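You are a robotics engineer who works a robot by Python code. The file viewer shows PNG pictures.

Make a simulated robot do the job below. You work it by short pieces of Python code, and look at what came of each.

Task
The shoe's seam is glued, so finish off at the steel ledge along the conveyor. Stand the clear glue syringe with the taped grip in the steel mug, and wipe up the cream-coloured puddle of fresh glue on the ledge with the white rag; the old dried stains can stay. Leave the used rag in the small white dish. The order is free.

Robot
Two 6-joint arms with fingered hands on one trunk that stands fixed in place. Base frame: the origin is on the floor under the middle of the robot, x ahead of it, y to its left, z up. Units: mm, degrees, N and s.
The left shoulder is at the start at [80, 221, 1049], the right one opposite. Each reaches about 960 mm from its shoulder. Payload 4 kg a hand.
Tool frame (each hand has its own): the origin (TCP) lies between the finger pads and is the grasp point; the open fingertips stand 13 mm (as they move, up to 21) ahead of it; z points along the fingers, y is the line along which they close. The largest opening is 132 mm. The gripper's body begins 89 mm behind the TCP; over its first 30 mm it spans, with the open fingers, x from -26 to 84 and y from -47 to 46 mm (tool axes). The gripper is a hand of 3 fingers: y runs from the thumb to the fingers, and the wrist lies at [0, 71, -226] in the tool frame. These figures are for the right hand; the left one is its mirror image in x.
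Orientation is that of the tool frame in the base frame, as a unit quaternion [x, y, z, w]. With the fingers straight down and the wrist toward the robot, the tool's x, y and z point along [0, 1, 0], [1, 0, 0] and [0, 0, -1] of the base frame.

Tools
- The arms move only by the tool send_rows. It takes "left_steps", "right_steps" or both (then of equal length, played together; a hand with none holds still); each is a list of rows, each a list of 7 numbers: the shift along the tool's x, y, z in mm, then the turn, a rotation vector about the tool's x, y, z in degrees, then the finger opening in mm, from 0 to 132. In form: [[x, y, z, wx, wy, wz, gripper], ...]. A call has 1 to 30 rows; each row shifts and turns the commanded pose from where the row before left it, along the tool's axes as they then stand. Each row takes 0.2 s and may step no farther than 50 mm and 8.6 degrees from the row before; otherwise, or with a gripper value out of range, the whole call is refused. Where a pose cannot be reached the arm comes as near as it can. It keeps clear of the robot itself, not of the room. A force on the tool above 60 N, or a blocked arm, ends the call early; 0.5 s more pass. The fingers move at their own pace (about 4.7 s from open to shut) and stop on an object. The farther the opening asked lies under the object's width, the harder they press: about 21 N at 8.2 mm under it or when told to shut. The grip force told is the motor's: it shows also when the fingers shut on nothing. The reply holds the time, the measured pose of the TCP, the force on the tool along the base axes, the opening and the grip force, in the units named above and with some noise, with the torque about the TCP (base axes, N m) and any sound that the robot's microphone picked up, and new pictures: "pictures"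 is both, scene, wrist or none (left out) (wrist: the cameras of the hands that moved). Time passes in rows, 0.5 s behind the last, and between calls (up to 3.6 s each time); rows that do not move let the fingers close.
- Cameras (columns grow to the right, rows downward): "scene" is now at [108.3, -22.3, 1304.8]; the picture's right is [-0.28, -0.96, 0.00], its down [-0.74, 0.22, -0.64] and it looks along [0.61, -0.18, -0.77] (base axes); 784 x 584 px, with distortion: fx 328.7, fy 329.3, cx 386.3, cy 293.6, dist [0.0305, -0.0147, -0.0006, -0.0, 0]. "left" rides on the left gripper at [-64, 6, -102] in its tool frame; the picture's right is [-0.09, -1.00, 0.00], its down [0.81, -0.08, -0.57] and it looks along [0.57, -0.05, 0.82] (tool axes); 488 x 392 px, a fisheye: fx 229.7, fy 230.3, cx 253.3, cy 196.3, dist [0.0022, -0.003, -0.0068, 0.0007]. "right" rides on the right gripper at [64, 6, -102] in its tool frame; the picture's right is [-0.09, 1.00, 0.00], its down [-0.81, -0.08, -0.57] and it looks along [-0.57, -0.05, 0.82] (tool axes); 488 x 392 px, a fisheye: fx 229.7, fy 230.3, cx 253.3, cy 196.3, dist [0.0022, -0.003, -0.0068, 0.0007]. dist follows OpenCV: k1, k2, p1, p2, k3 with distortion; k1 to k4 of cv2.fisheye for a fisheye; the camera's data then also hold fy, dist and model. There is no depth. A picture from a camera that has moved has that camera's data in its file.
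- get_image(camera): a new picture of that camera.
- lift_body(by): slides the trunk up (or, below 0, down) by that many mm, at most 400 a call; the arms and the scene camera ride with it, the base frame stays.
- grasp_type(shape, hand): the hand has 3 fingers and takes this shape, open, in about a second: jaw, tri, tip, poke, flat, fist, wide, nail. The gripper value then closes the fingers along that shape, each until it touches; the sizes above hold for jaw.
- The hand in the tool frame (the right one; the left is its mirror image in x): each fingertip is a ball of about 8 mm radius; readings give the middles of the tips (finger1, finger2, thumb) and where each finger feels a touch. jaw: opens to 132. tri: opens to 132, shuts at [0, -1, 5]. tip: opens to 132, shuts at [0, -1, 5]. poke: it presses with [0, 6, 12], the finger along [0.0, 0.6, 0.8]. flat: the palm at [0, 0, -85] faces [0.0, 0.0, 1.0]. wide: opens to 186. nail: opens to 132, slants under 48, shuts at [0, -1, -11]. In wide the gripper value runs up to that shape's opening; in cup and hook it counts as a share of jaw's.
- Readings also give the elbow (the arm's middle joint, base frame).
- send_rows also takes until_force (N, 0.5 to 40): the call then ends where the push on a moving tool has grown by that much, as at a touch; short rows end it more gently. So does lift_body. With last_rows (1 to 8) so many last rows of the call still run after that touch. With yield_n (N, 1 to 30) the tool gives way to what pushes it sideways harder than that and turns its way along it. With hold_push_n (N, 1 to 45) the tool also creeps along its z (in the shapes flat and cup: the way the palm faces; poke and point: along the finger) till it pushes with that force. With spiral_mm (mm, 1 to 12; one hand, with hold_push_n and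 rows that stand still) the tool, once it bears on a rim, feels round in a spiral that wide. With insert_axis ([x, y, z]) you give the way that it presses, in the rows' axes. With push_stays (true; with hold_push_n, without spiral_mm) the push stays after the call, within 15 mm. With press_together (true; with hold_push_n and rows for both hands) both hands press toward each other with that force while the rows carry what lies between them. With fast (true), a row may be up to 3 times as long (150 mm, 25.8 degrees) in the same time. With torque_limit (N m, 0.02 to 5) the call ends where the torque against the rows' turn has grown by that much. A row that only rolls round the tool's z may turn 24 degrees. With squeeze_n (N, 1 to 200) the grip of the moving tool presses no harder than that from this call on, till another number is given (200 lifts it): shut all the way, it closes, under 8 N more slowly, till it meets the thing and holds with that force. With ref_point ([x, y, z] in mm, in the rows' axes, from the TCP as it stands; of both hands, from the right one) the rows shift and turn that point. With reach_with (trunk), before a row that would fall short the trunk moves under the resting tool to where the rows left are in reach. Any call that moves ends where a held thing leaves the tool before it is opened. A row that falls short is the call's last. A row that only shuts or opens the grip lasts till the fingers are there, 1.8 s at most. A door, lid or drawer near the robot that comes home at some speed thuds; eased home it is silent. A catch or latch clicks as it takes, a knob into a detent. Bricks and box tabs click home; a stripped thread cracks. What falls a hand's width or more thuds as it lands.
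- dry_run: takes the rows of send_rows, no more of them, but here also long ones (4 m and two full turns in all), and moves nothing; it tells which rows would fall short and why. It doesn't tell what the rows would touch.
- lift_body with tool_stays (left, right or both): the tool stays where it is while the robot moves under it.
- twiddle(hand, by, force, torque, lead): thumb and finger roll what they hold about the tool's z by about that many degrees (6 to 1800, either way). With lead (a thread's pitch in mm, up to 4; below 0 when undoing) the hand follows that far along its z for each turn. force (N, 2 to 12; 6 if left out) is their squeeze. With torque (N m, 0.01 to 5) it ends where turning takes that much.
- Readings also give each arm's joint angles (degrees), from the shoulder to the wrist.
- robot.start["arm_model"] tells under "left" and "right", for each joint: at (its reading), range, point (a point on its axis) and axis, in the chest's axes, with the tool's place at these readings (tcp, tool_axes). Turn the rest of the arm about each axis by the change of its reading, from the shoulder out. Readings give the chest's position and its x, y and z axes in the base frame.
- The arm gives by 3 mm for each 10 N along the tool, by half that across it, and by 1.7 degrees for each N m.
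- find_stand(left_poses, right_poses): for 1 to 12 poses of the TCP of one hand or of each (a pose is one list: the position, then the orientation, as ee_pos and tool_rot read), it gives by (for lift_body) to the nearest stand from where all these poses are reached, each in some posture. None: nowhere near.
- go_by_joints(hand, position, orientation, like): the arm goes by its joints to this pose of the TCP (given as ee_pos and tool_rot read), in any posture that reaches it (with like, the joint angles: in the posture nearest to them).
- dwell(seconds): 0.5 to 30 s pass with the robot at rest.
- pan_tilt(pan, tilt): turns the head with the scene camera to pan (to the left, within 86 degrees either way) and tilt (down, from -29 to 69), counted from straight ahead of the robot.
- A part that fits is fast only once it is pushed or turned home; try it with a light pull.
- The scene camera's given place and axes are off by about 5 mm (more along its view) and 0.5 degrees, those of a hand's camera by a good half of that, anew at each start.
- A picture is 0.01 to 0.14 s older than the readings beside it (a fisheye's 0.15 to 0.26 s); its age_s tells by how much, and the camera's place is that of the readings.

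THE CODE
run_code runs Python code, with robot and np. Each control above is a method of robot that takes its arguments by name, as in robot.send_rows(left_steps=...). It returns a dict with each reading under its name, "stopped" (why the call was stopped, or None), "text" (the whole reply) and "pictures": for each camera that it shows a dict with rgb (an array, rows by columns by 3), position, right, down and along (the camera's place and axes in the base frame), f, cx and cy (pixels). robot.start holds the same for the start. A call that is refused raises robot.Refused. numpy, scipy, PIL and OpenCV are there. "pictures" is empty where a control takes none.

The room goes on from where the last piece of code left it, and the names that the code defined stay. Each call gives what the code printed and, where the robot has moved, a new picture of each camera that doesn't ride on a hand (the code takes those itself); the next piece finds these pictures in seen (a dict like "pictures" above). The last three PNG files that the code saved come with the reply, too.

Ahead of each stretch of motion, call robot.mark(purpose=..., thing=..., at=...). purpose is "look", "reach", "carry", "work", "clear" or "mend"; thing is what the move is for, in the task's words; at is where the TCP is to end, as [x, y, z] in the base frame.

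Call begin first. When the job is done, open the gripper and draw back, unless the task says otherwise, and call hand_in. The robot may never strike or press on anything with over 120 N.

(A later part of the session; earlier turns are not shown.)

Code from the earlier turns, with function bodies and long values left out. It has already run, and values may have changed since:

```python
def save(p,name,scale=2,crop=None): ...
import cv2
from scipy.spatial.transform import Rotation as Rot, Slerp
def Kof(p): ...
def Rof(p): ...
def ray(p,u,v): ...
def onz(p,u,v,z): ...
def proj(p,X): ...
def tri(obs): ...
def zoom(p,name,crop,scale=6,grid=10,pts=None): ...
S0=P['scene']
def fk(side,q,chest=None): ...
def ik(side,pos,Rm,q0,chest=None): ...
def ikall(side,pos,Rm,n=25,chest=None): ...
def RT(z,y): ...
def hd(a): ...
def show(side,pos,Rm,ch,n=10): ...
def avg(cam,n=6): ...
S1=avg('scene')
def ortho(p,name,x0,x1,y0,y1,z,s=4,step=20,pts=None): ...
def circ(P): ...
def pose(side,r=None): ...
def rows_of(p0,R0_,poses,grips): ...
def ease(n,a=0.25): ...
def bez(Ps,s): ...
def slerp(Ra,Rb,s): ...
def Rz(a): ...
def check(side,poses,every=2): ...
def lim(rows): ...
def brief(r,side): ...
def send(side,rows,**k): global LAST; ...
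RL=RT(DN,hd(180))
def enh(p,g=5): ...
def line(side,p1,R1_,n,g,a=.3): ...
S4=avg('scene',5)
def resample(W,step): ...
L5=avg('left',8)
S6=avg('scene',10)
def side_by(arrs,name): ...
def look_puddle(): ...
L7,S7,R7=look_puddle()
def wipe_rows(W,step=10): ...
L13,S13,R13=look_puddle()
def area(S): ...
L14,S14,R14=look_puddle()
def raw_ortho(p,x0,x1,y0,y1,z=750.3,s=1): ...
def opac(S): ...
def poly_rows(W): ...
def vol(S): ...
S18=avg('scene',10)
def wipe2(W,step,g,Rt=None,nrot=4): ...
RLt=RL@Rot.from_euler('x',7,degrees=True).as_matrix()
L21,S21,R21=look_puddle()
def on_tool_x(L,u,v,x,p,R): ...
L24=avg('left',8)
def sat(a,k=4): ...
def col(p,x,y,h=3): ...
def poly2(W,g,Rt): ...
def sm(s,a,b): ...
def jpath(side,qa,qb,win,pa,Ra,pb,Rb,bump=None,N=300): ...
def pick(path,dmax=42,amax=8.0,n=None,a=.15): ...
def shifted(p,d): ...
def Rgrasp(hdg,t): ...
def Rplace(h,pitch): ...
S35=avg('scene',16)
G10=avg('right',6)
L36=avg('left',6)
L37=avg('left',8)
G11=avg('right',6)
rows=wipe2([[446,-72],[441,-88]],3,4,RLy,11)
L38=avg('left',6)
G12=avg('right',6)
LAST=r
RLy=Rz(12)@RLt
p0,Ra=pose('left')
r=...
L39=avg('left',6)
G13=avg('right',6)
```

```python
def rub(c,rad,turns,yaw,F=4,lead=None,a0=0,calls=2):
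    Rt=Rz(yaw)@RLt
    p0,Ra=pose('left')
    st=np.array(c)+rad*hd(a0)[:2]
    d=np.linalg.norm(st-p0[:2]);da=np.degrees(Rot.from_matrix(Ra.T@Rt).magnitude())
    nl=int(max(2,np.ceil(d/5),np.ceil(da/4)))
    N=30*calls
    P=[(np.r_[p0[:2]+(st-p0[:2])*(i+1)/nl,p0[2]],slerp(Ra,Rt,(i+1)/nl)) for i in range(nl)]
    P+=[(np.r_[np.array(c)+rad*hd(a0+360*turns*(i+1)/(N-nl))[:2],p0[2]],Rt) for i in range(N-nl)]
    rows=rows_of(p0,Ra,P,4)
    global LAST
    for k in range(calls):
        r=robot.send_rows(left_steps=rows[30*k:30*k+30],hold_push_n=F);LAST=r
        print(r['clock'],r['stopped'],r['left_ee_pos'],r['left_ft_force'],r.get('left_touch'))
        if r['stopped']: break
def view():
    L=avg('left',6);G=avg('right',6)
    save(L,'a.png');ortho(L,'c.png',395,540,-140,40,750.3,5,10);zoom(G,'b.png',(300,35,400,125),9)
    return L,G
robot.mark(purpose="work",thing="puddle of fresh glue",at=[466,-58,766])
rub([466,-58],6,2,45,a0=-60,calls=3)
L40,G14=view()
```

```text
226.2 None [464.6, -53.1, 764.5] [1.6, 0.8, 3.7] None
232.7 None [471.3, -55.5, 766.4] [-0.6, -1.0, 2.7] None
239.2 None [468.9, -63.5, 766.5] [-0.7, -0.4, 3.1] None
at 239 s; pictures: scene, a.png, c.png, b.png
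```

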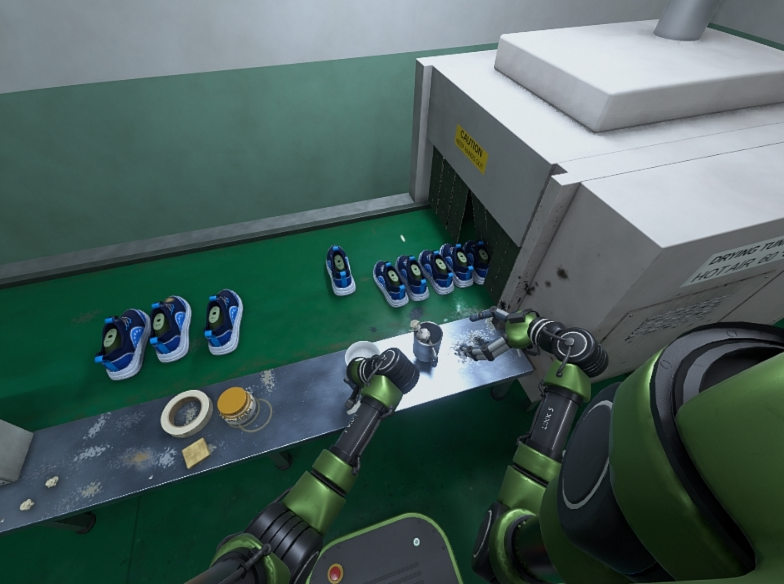

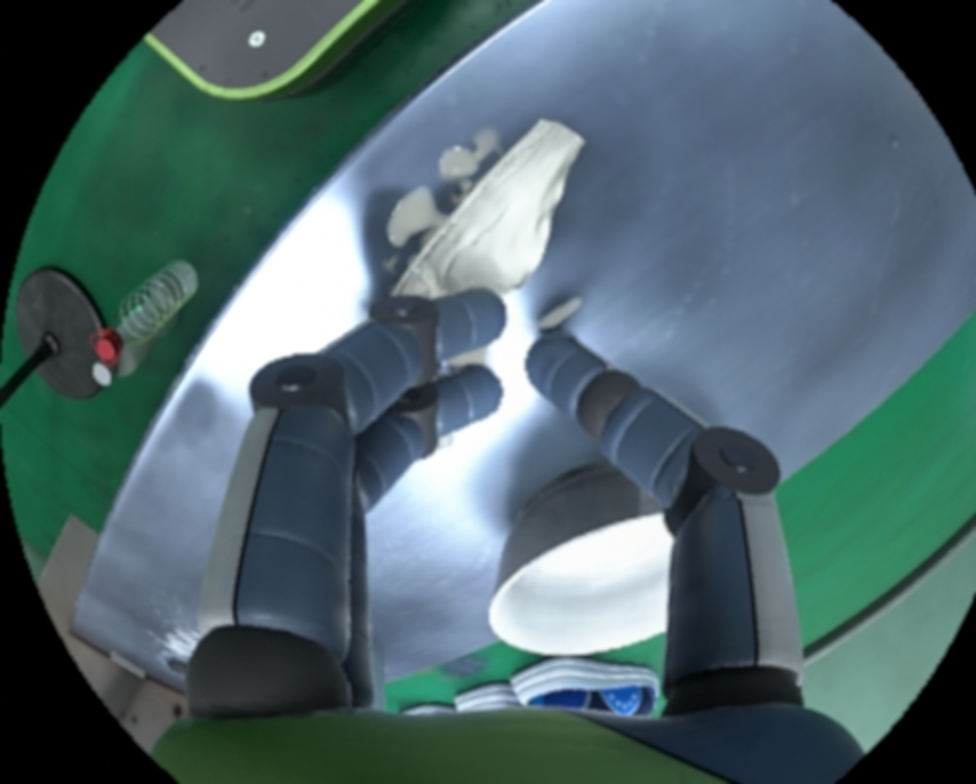

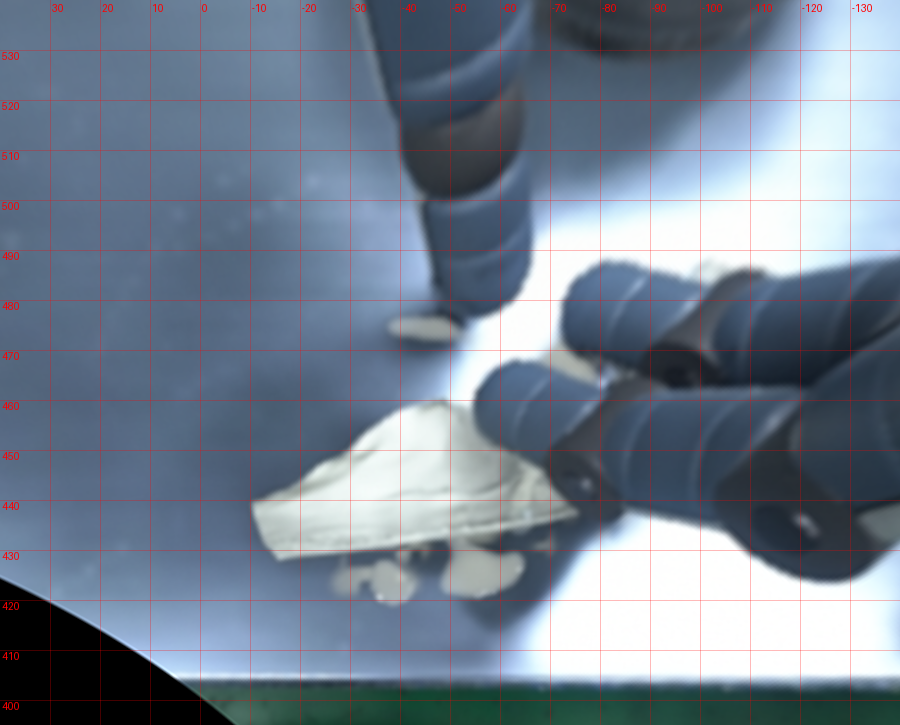

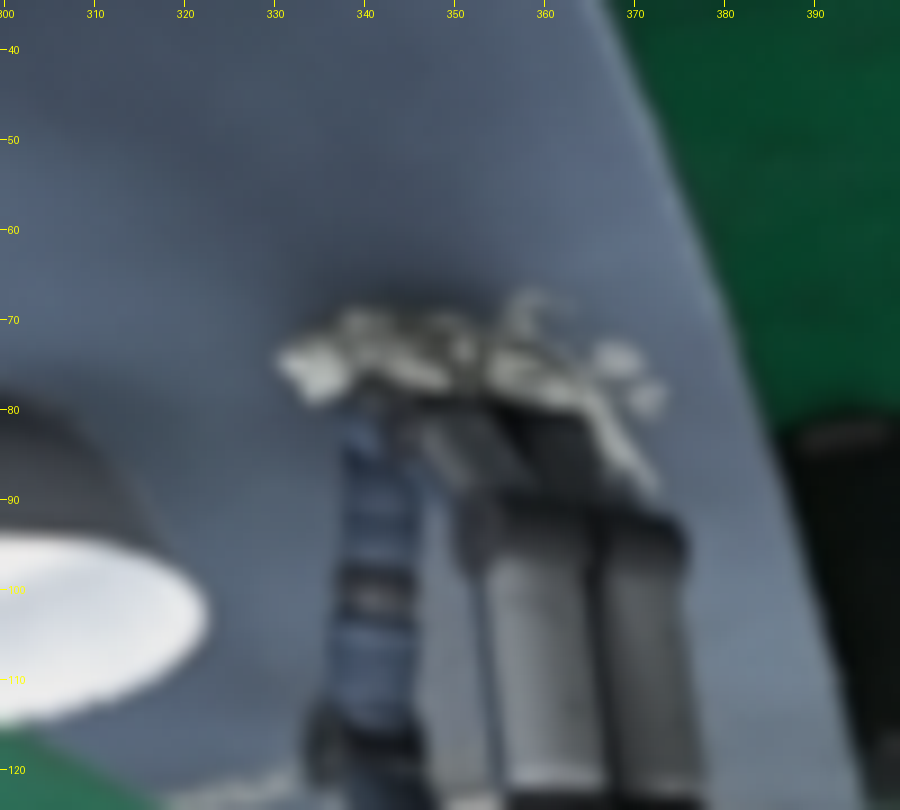

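```python
robot.mark(purpose="work",thing="puddle of fresh glue",at=[439,-62,766])
rub([440,-62],4,1.5,25,a0=-40,calls=2)
L41,G15=view()
```

```text
245.8 None [436.5, -62.4, 765.7] [-0.6, 2.8, 6.8] [None, [13.7, 8.4, 14.8], None]
252.6 None [438.9, -58.5, 765.5] [0.9, 0.1, 5.3] [None, [13.0, 8.9, 13.8], None]
at 253 s; pictures: scene, a.png, c.png, b.png
```

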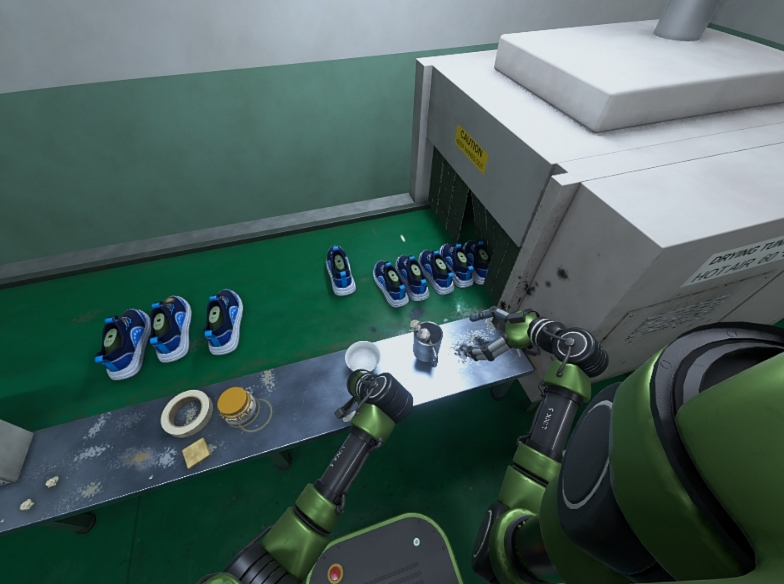

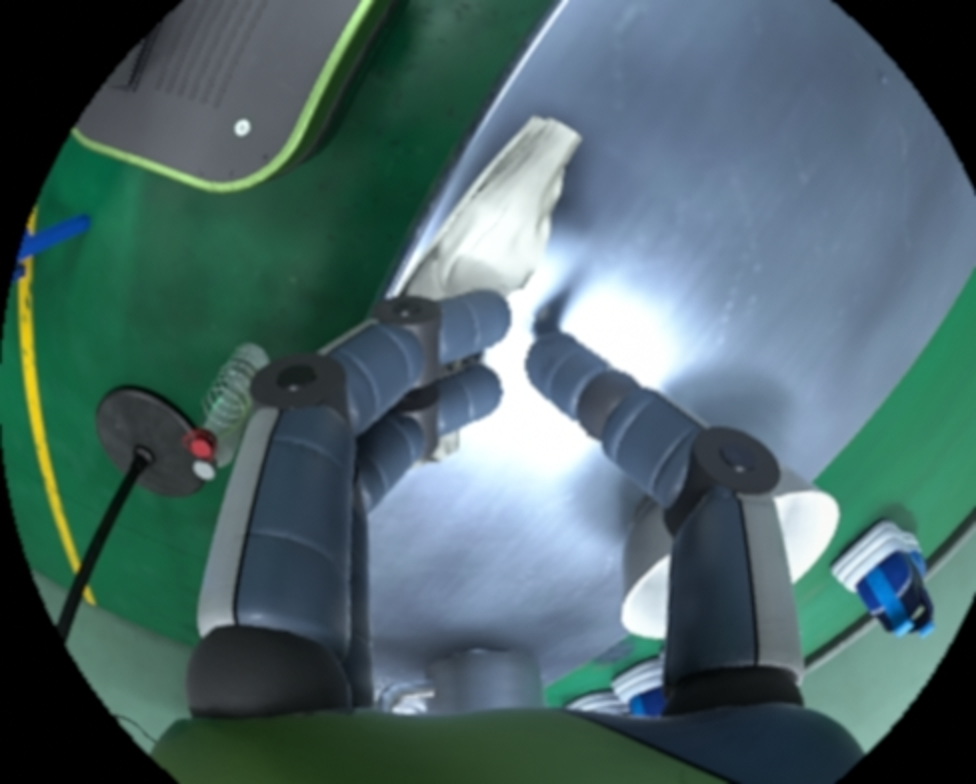

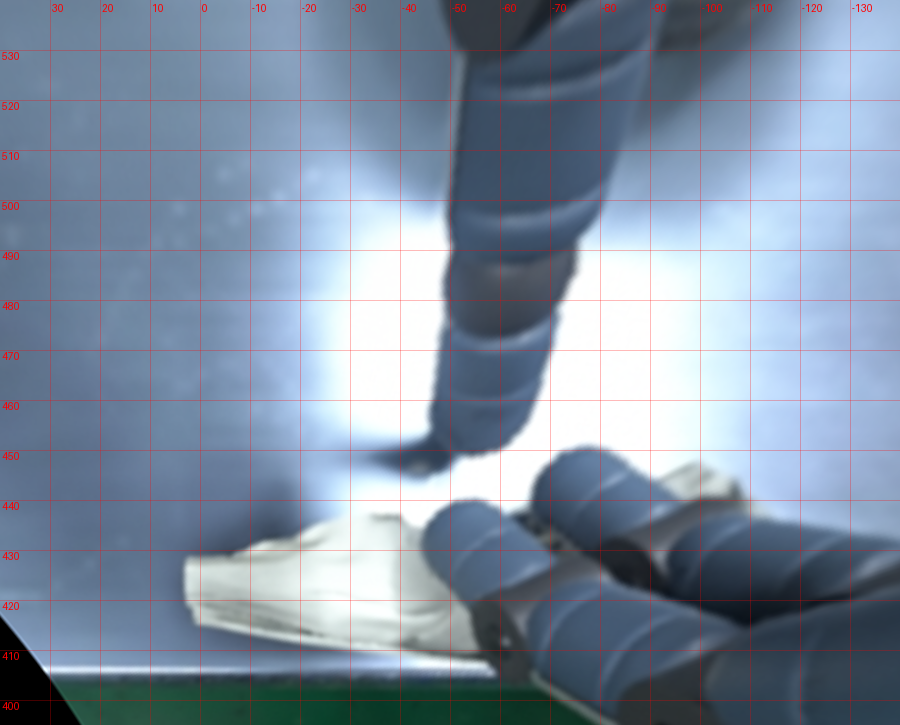

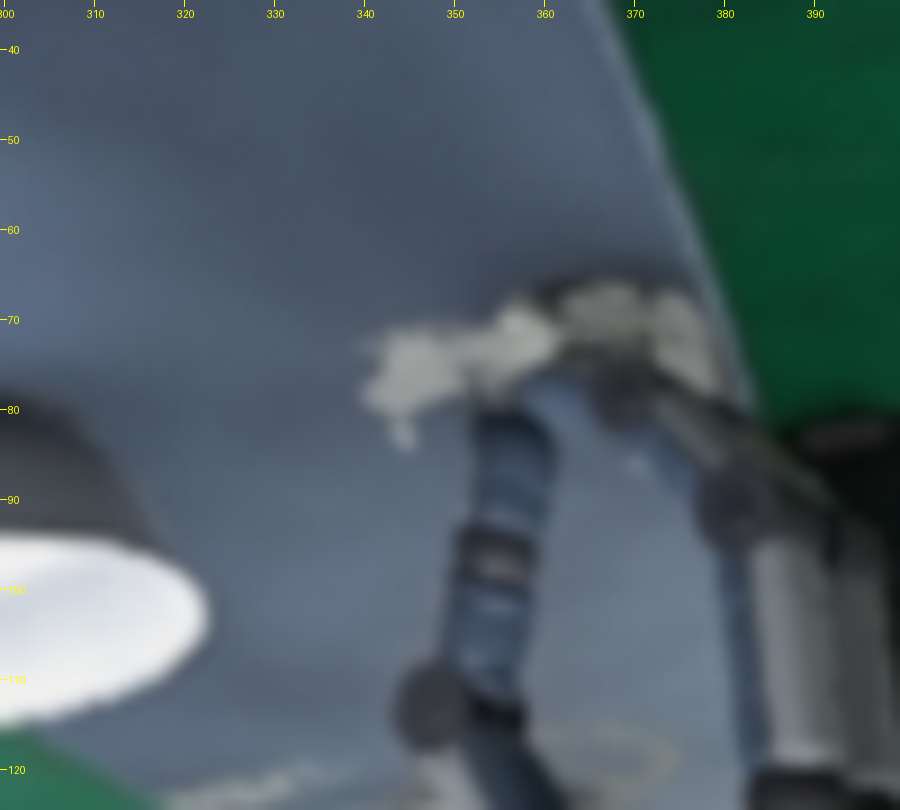

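```python
RLy=Rz(42)@RLt
robot.mark(purpose="work",thing="puddle of fresh glue",at=[481,-72,767])
r=send('left',wipe2([[460,-65],[481,-72]],4,4,RLy,10),hold_push_n=2)
p0,Ra=pose('left')
r=send('left',rows_of(p0,Ra,[(p0+[0,0,3],Ra)],4))
L42=avg('left',6)
r=robot.dwell(seconds=25);LAST=r;print(r['left_mean force'])
L43,G16=view()
side_by([ortho(X,None,400,510,-120,0,750.3,5,10) for X in (L42,L43)],'c.png')
```

```text
stopped None clock 255.6 chest [1.6, -1.3, 1348.4]
  left_ee_pos: [479.0, -73.2, 765.4]
  left_tool_rot: [0.912, -0.407, 0.022, -0.055]
  left_ft_force: [0.2, -0.8, 1.8]
  left_ft_torque: [-0.03, 0.02, 0.01]
  left_grip_width: 3.6
  left_grip_force: 0.0
  left_shape: jaw
  left_fingertips: [[-11.5, 10.4, 5.0], [12.0, 10.4, 4.6], [0.5, -10.9, 3.9]]
  left_touch: [[-11.1, 8.3, 14.8], [12.2, 8.0, 14.6], -]
  left_joint angles: [-47.6, 16.1, 0.0, 77.6, -46.7, -92.1, -93.0]
  left_elbow: [177.5, 115.5, 996.0]
  left joints allow a turn about the tool's z of: [70.0, -40.0]
stopped None clock 256.1 chest [1.7, -1.2, 1348.4]
  left_ee_pos: [478.7, -71.8, 767.8]
  left_tool_rot: [0.912, -0.407, 0.022, -0.055]
  left_ft_force: [-0.2, -0.8, 0.5]
  left_ft_torque: [-0.03, -0.01, 0.01]
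  left_grip_width: 3.6
  left_grip_force: 0.0
  left_shape: jaw
  left_fingertips: [[-11.5, 10.4, 5.0], [12.0, 10.4, 4.6], [0.5, -10.9, 3.9]]
  left_joint angles: [-47.5, 16.0, 0.0, 78.1, -46.8, -92.3, -93.3]
  left_elbow: [171.9, 116.5, 995.9]
  left joints allow a turn about the tool's z of: [70.0, -40.0]
[-0.01, -0.05, -0.05]
at 281 s; pictures: scene, a.png, b.png, c.png
```

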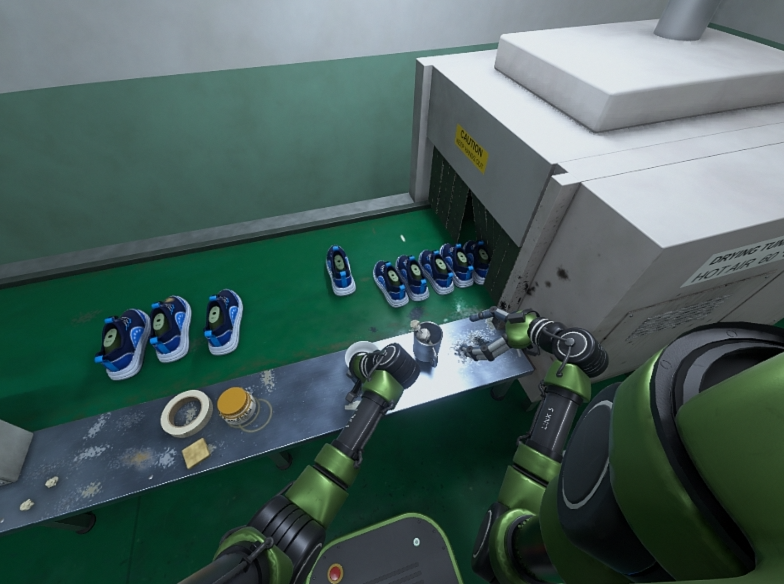

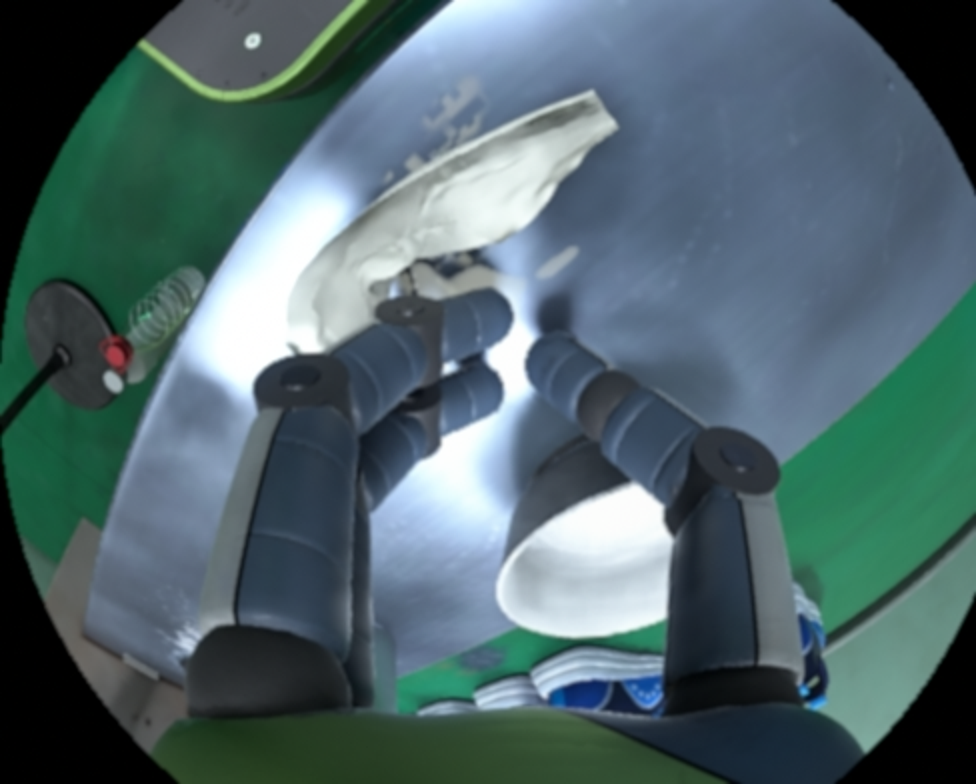

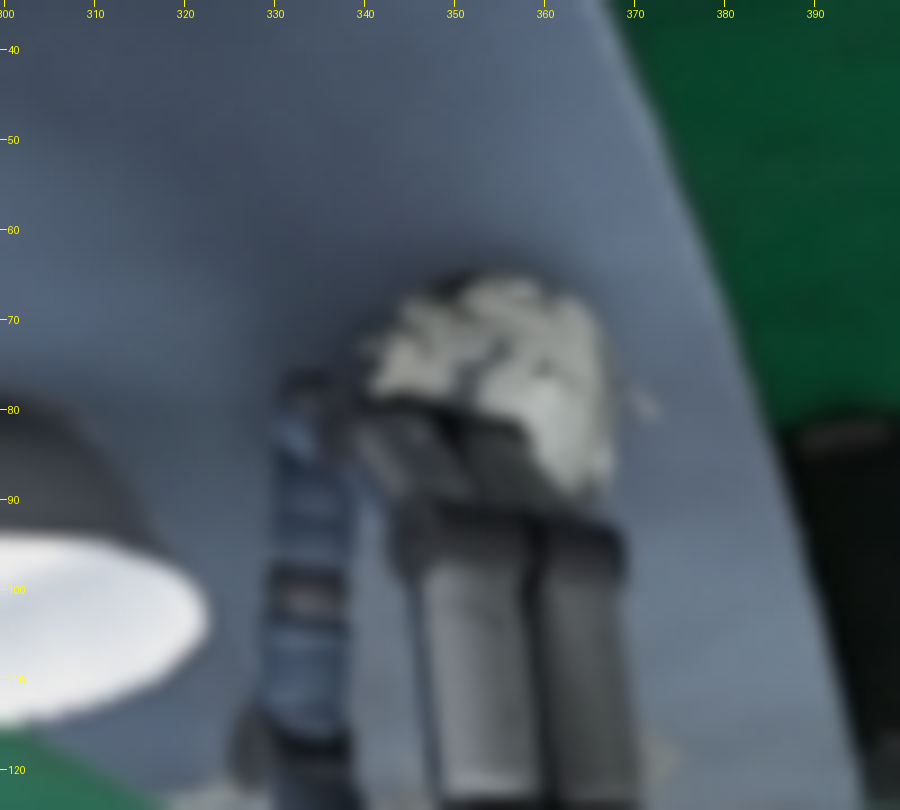

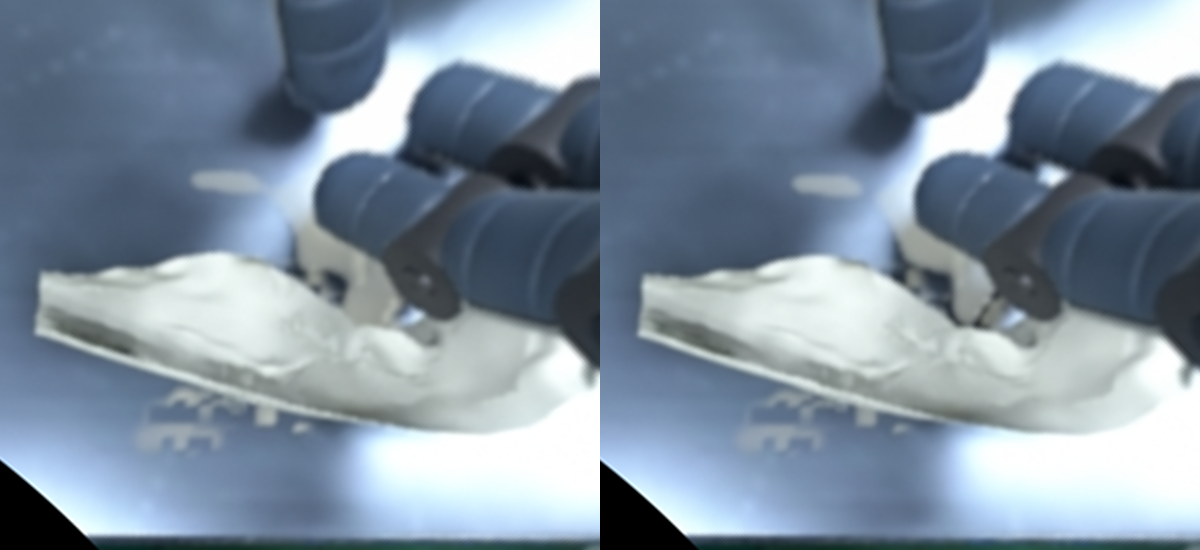

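```python
robot.mark(purpose="mend",thing="white rag",at=[454,-46,767])
p0,Ra=pose('left')
ps=[(p0+[0,0,7],Ra),(p0+[-1,1,18],Ra)]
pa_=p0+[-1,1,18]
ps+=[(bez([pa_,pa_+[-6,6,10],[454,-46,795],[454,-46,779]],s),slerp(Ra,RLt,sm(s,0,.9))) for s in np.arange(1,9)/8]
rows=rows_of(p0,Ra,ps,4);print(lim(rows))
r=send('left',rows)
L44=avg('left',6);p,R=pose('left')
ortho(L44,'a.png',395,540,-140,40,753,5,10,pts=[p+R@np.array(t) for t in LAST['left_fingertips']])
```

```text
(10, np.float64(11.1), np.float64(7.25))
stopped None clock 283.8 chest [1.4, -0.9, 1348.4]
  left_ee_pos: [454.6, -45.9, 778.4]
  left_tool_rot: [-0.705, 0.706, -0.046, 0.045]
  left_ft_force: [0.9, 0.6, 0.7]
  left_ft_torque: [-0.03, 0.03, -0.01]
  left_grip_width: 3.6
  left_grip_force: 0.1
  left_shape: jaw
  left_fingertips: [[-11.5, 10.4, 5.0], [12.0, 10.4, 4.6], [0.5, -10.9, 3.9]]
  left_joint angles: [-44.2, 0.1, 0.0, 99.6, -34.1, -65.9, -131.3]
  left_elbow: [110.0, 194.1, 973.9]
  left joints allow a turn about the tool's z of: [30.0, -80.0]
at 284 s; pictures: scene, a.png
```

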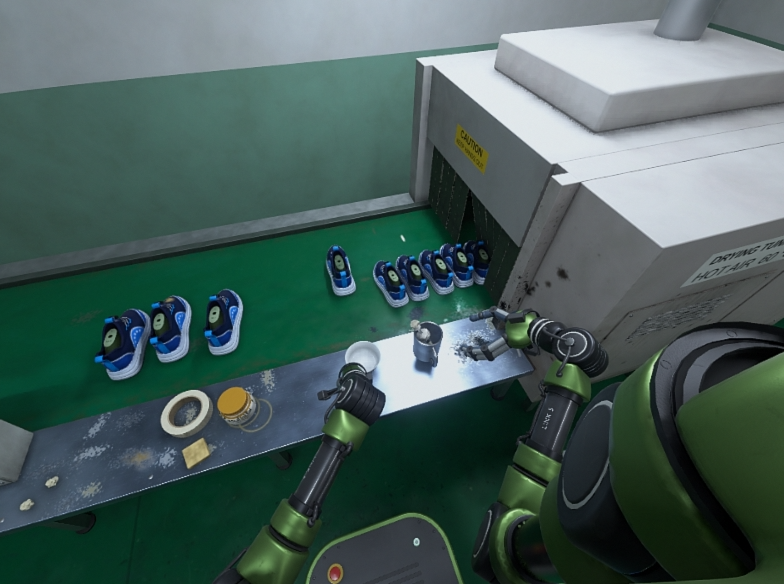

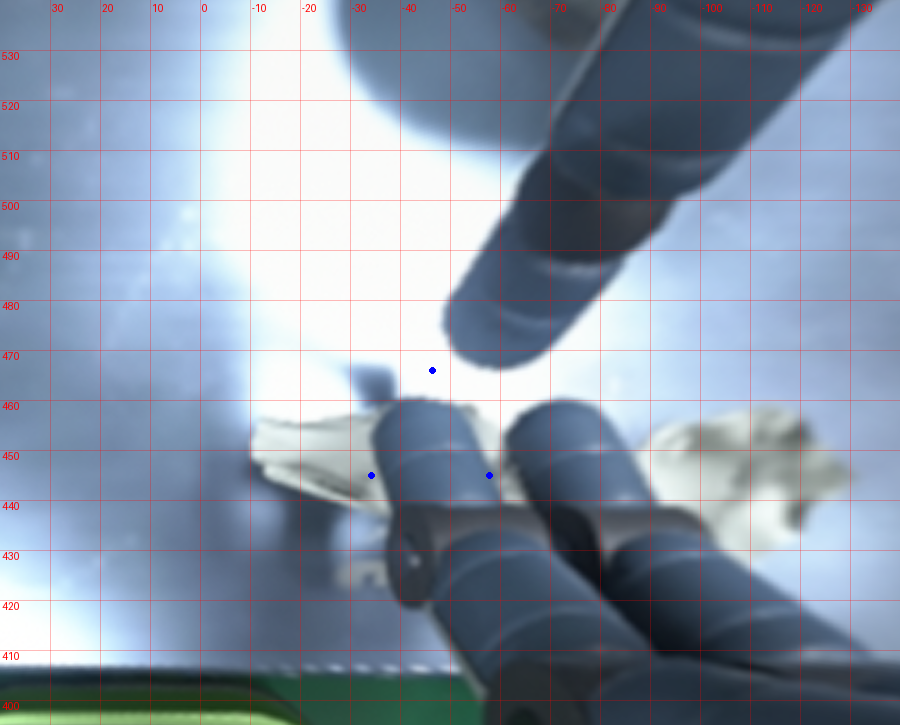

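```python
rows=line('left',[454,-46,769],RLt,3,4,0)+[[0,0,0,0,0,0,4]]*2
r=send('left',rows,hold_push_n=3)
robot.mark(purpose="work",thing="puddle of fresh glue",at=[471,-65,766])
rub([471,-65],6,.7,30,F=3,a0=100,calls=1)
L45,G17=view()
```

```text
stopped None clock 285.3 chest [0.7, -1.2, 1349.1]
  left_ee_pos: [454.0, -47.8, 764.2]
  left_tool_rot: [0.706, -0.706, 0.042, -0.042]
  left_ft_force: [-2.4, -0.3, 4.5]
  left_mean force: [-0.74, 0.1, 2.38]
  left_ft_torque: [0.0, 0.07, 0.04]
  left_grip_width: 4.2
  left_grip_force: 0.2
  left_shape: jaw
  left_fingertips: [[-12.0, 8.7, 4.8], [11.7, 8.8, 5.6], [0.5, -10.9, 3.9]]
  left_joint angles: [-44.0, 0.3, 0.0, 97.3, -34.0, -64.5, -130.5]
  left_elbow: [107.9, 192.5, 975.7]
  left joints allow a turn about the tool's z of: [30.0, -80.0]
291.7 None [476.5, -65.5, 765.4] [0.0, -0.1, 0.8] None
at 292 s; pictures: scene, a.png, c.png, b.png
```

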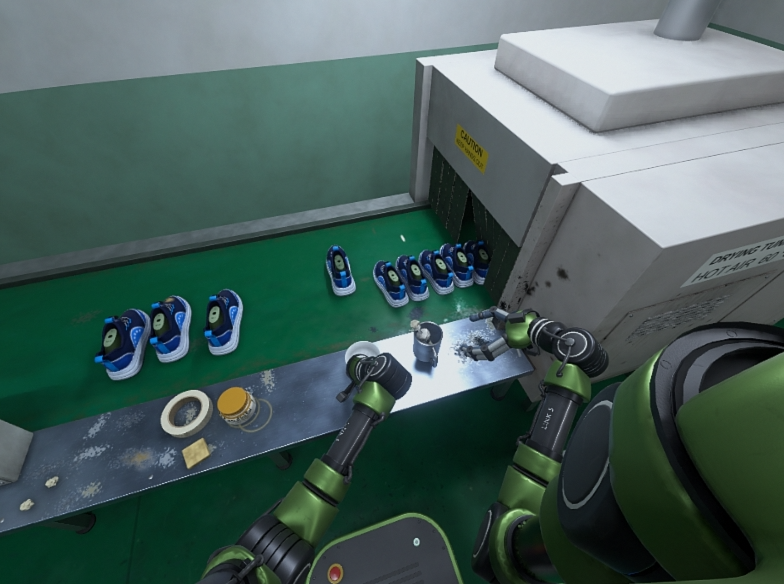

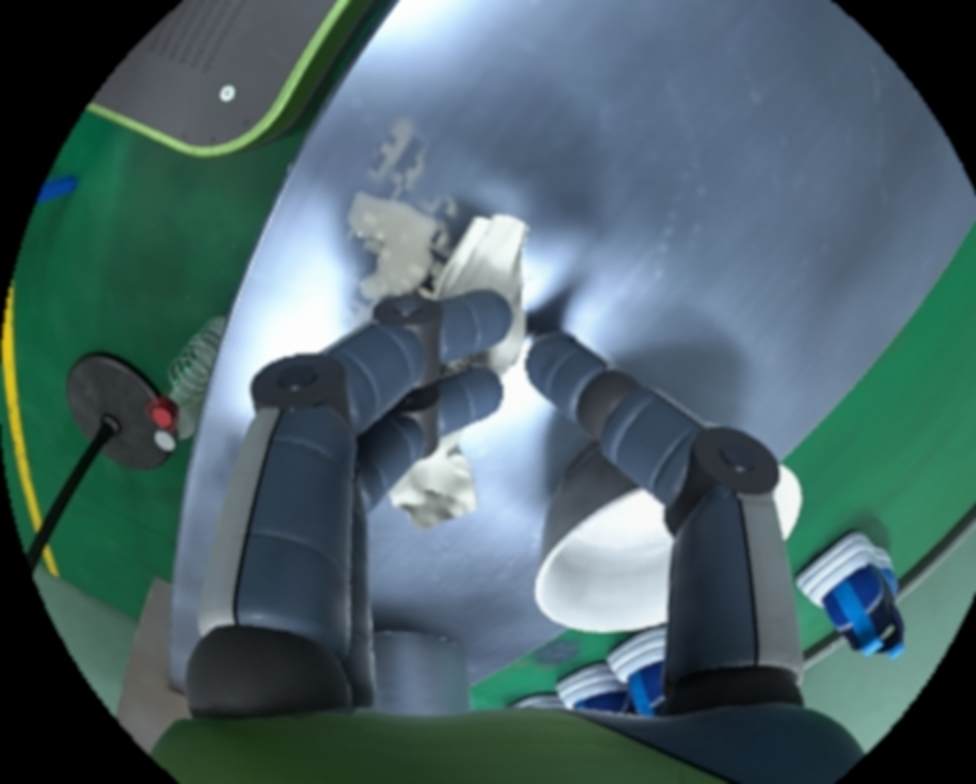

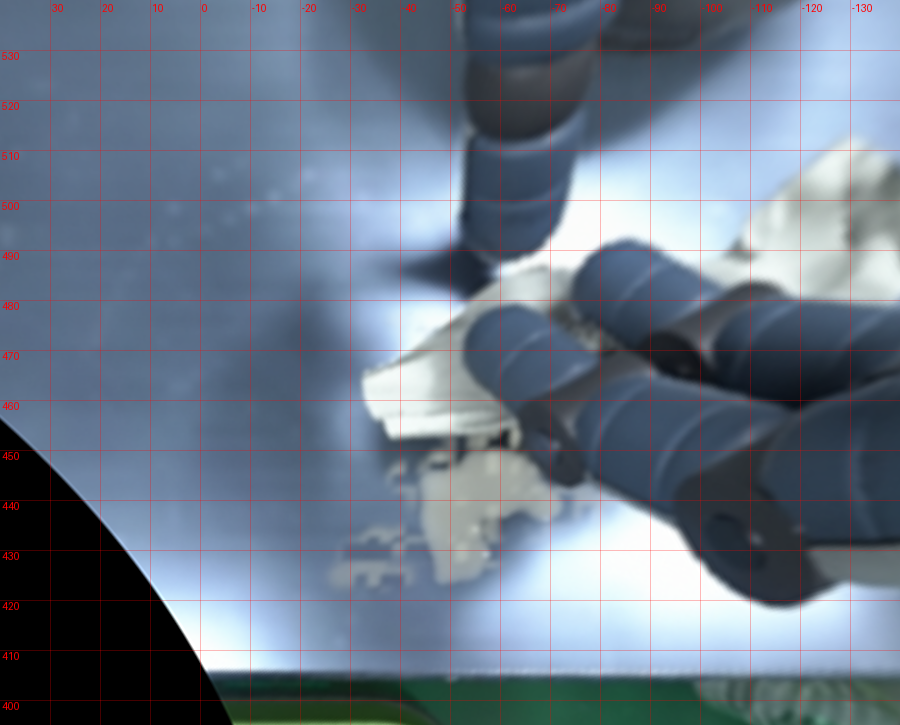

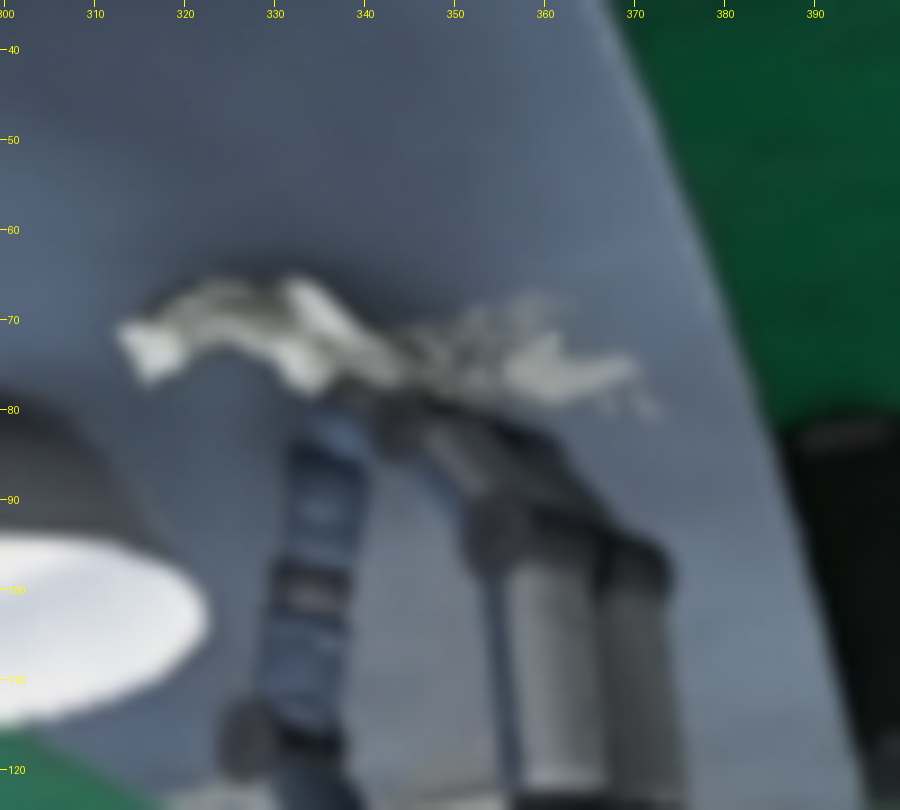

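```python
def lin(a): a=np.array(a)/255.;return np.where(a<.04045,a/12.92,((a+.055)/1.055)**2.4)
for n,S in dict(S0=S0,S1=S1,S4=S4,S6=S6,S7=S7,S13=S13,S14=S14,S18=S18,S21=S21,S35=S35).items():
    print(n,' '.join(str((lin(col(S,450,y,2.5))*100).round(1)) for y in (-32,-40,-48,-56,-64)))
print('bg',' '.join(str((lin((col(S18,484,y,2.5)+col(S18,413,y,2))/2)*100).round(1)) for y in (-32,-40,-48,-56,-64)))
print('L5 puddle',[(lin(col(L5,x,y,1.5))*100).round(1).tolist() for x,y in [(452,-30),(445,-36),(440,-44),(438,-52),(438,-60),(440,-65)]])
print('L5 steel',[(lin(col(L5,x,y,1.5))*100).round(1).tolist() for x,y in [(445,-15),(428,-26),(413,-44),(420,-58),(422,-66)]])
print('L24 film',[(lin(col(L24,x,y,1.5))*100).round(1).tolist() for x,y in [(424,-44),(435,-55),(440,-65),(440,-72),(440,-78),(442,-83)]])
print('L24 steel',[(lin(col(L24,x,y,1.5))*100).round(1).tolist() for x,y in [(445,-42),(413,-60),(415,-75),(420,-87)]])
```

```text
S0 [33.8 39.7 39.2] [34.3 40.3 40.2] [35.3 41.6 42.6] [35.9 42.8 44.3] [36.4 43.8 46.2]
S1 [33.8 39.6 39.8] [34.2 40.3 40.7] [35.2 41.8 42.8] [36.1 43.3 45.4] [37.1 45.  48.3]
S4 [33.3 39.  38.8] [33.8 39.7 39.9] [34.7 41.2 42.1] [35.7 42.7 44.9] [36.9 44.7 48. ]
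S6 [27.  32.9 35.1] [29. 35. 37.] [30.8 37.4 40.3] [31.8 39.3 43.4] [32.6 41.  47.1]
S7 [26.2 32.  34.8] [27.9 34.  36.9] [29.4 36.2 40.1] [30.8 38.5 43.7] [31.8 40.4 47.3]
S13 [19.5 26.4 33.6] [26.2 32.8 37.4] [28.6 35.6 40.8] [30.4 38.7 44.8] [32.2 41.2 49.2]
S14 [20.1 26.3 32.7] [23.5 29.9 35.2] [26.1 33.4 39.4] [28.6 36.9 44.3] [29.8 38.9 48.5]
S18 [19.4 25.8 32.5] [22.5 29.  34.9] [25.2 32.6 39.4] [27.7 36.2 44.5] [29.4 38.9 48.9]
S21 [13.1 20.5 32.9] [14.4 22.3 35.8] [17.9 26.6 41.9] [22.2 32.3 48.4] [28.8 38.7 50.1]
S35 [13.  20.3 32.4] [13.7 21.5 34.3] [17.3 25.8 40.4] [21.  30.5 46.2] [24.7 35.3 52.3]
bg [11.7 18.1 29.2] [12.1 18.7 30.6] [14.3 21.7 35.3] [17.  25.1 41. ] [19.6 29.1 47.1]
L5 puddle [[57.29999923706055, 63.599998474121094, 59.0], [63.79999923706055, 70.0, 64.0999984741211], [64.80000305175781, 70.69999694824219, 63.5], [63.70000076293945, 68.5999984741211, 60.5], [63.70000076293945, 68.4000015258789, 59.79999923706055], [68.69999694824219, 73.4000015258789, 63.5]]
L5 steel [[15.600000381469727, 22.899999618530273, 36.29999923706055], [18.200000762939453, 27.5, 41.599998474121094], [9.699999809265137, 14.0, 21.600000381469727], [7.300000190734863, 10.699999809265137, 16.5], [5.5, 8.100000381469727, 12.399999618530273]]
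L24 film [[42.900001525878906, 49.5, 51.70000076293945], [43.20000076293945, 49.900001525878906, 51.29999923706055], [48.599998474121094, 57.599998474121094, 61.70000076293945], [47.29999923706055, 55.79999923706055, 58.900001525878906], [39.29999923706055, 43.79999923706055, 42.0], [39.0, 43.29999923706055, 41.5]]
L24 steel [[13.899999618530273, 21.700000762939453, 32.900001525878906], [20.799999237060547, 30.399999618530273, 46.5], [12.300000190734863, 18.100000381469727, 28.399999618530273], [5.199999809265137, 8.0, 11.800000190734863]]
at 292 s; pictures: none, as the robot has not moved
```

```python
rub([473,-68],5,1.3,30,F=3,a0=0,calls=2)
robot.mark(purpose="work",thing="puddle of fresh glue",at=[447,-60,766])
rub([448,-58],5,1.3,15,F=3,a0=0,calls=2)
L46,G18=view()
side_by([cv2.resize(G['rgb'][55:100,320:385],None,fx=7,fy=7,interpolation=cv2.INTER_CUBIC) for G in (G10,G15,G18)],'b.png')
```

```text
298.2 None [469.9, -71.4, 766.7] [-0.5, 1.1, 4.8] None
304.9 None [473.1, -63.2, 766.2] [1.7, -0.7, 4.0] None
311.4 None [444.3, -62.0, 766.4] [-0.8, -0.6, 1.8] None
317.8 None [447.2, -53.8, 765.0] [1.7, -0.9, 4.3] None
at 318 s; pictures: scene, a.png, c.png, b.png
```

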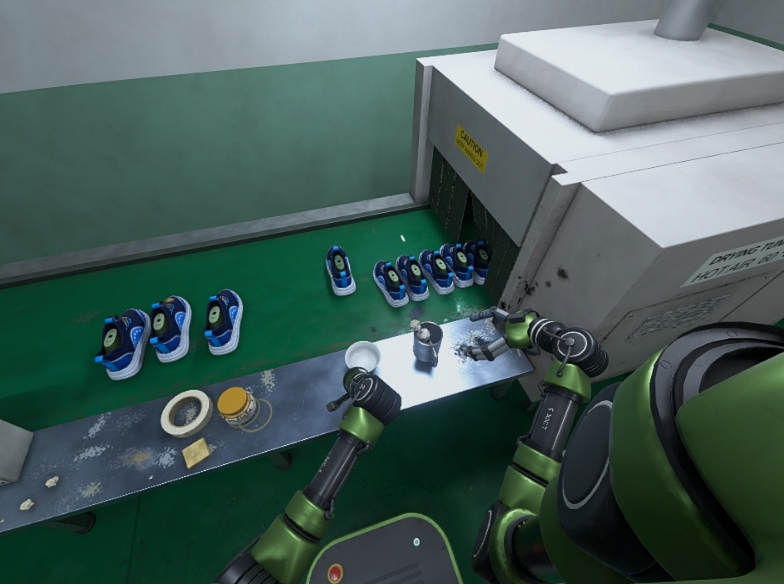

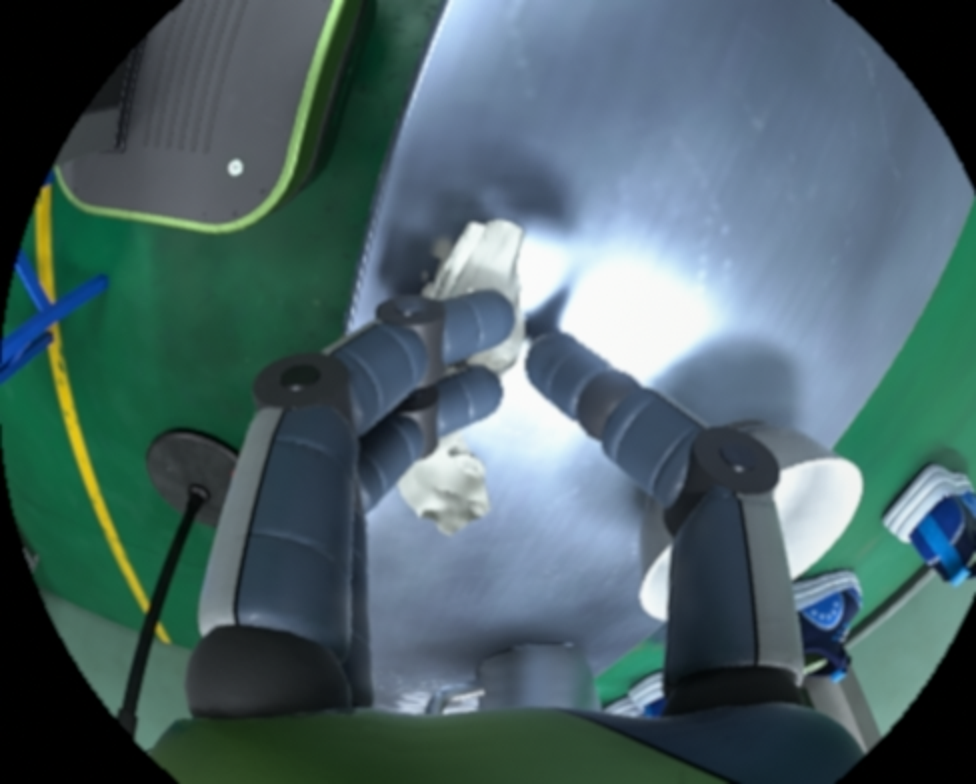

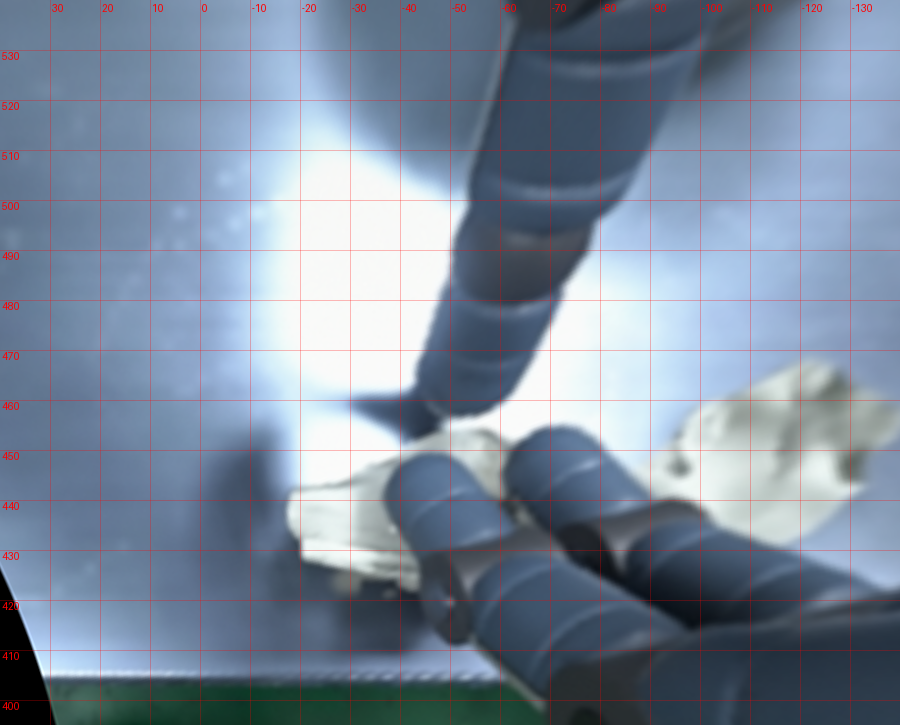

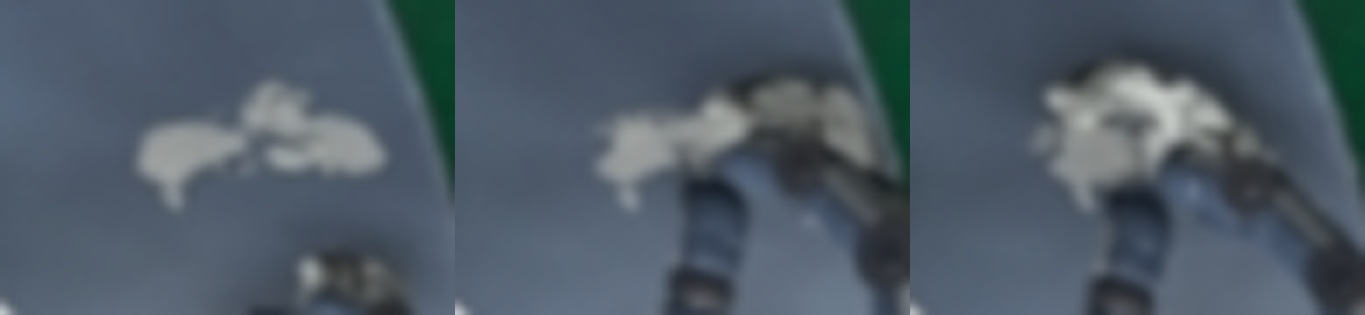

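```python
for n,G in dict(G10=G10,G12=G12,G15=G15,G18=G18).items(): print(n,G['rgb'][76:79,342:347].mean((0,1)),G['rgb'][56:59,325:335].mean((0,1)),G['rgb'][84:88,332:338].mean((0,1)))
robot.mark(purpose="reach",thing="white rag",at=[438,-68,765])
p0,Ra=pose('left');Rk=Rz(5)@RL
ps=[(p0+[0,0,6],Ra),(p0+[0,0,17],Ra)]
pa_=p0+[0,0,17]
ps+=[(bez([pa_,pa_+[-2,-3,8],[438,-68,786]],s),slerp(Ra,Rk,s)) for s in np.arange(1,6)/5]
rows=rows_of(p0,Ra,ps,[4,4,20,40,40,40,40]);print(lim(rows))
r=send('left',rows)
L47=avg('left',6);p,R=pose('left');G19=avg('right',6)
ortho(L47,'a.png',395,540,-160,20,753,5,10,pts=[p+R@np.array(t) for t in LAST['left_fingertips']]);zoom(G19,'b.png',(300,35,400,125),9)
```

```text
G10 [154.2  158.07 156.53] [ 78.6   91.63 110.77] [ 79.    90.79 106.5 ]
G12 [132.6  137.47 138.8 ] [ 71.3   83.13 100.3 ] [ 81.67  94.88 112.17]
G15 [148.33 152.53 153.  ] [ 71.33  83.43 100.57] [ 84.12  96.62 113.88]
G18 [136.07 140.4  140.2 ] [67.  78.3 94.5] [ 77.88  90.17 106.62]
(7, np.float64(11.0), np.float64(2.4))
stopped None clock 320.0 chest [1.5, -1.1, 1348.0]
  left_ee_pos: [436.1, -67.5, 784.2]
  left_tool_rot: [0.737, -0.675, 0.0, 0.002]
  left_ft_force: [0.1, -0.3, -1.0]
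  left_ft_torque: [0.01, 0.02, -0.02]
  left_grip_width: 39.3
  left_grip_force: 0.0
  left_shape: jaw
  left_fingertips: [[-12.5, 27.8, 5.5], [12.0, 27.8, 5.9], [-0.4, -29.6, 3.9]]
  left_joint angles: [-45.7, 4.3, 0.0, 97.6, -30.6, -76.0, -128.7]
  left_elbow: [126.3, 173.0, 976.6]
  left joints allow a turn about the tool's z of: [30.0, -60.0]
at 320 s; pictures: scene, a.png, b.png
```

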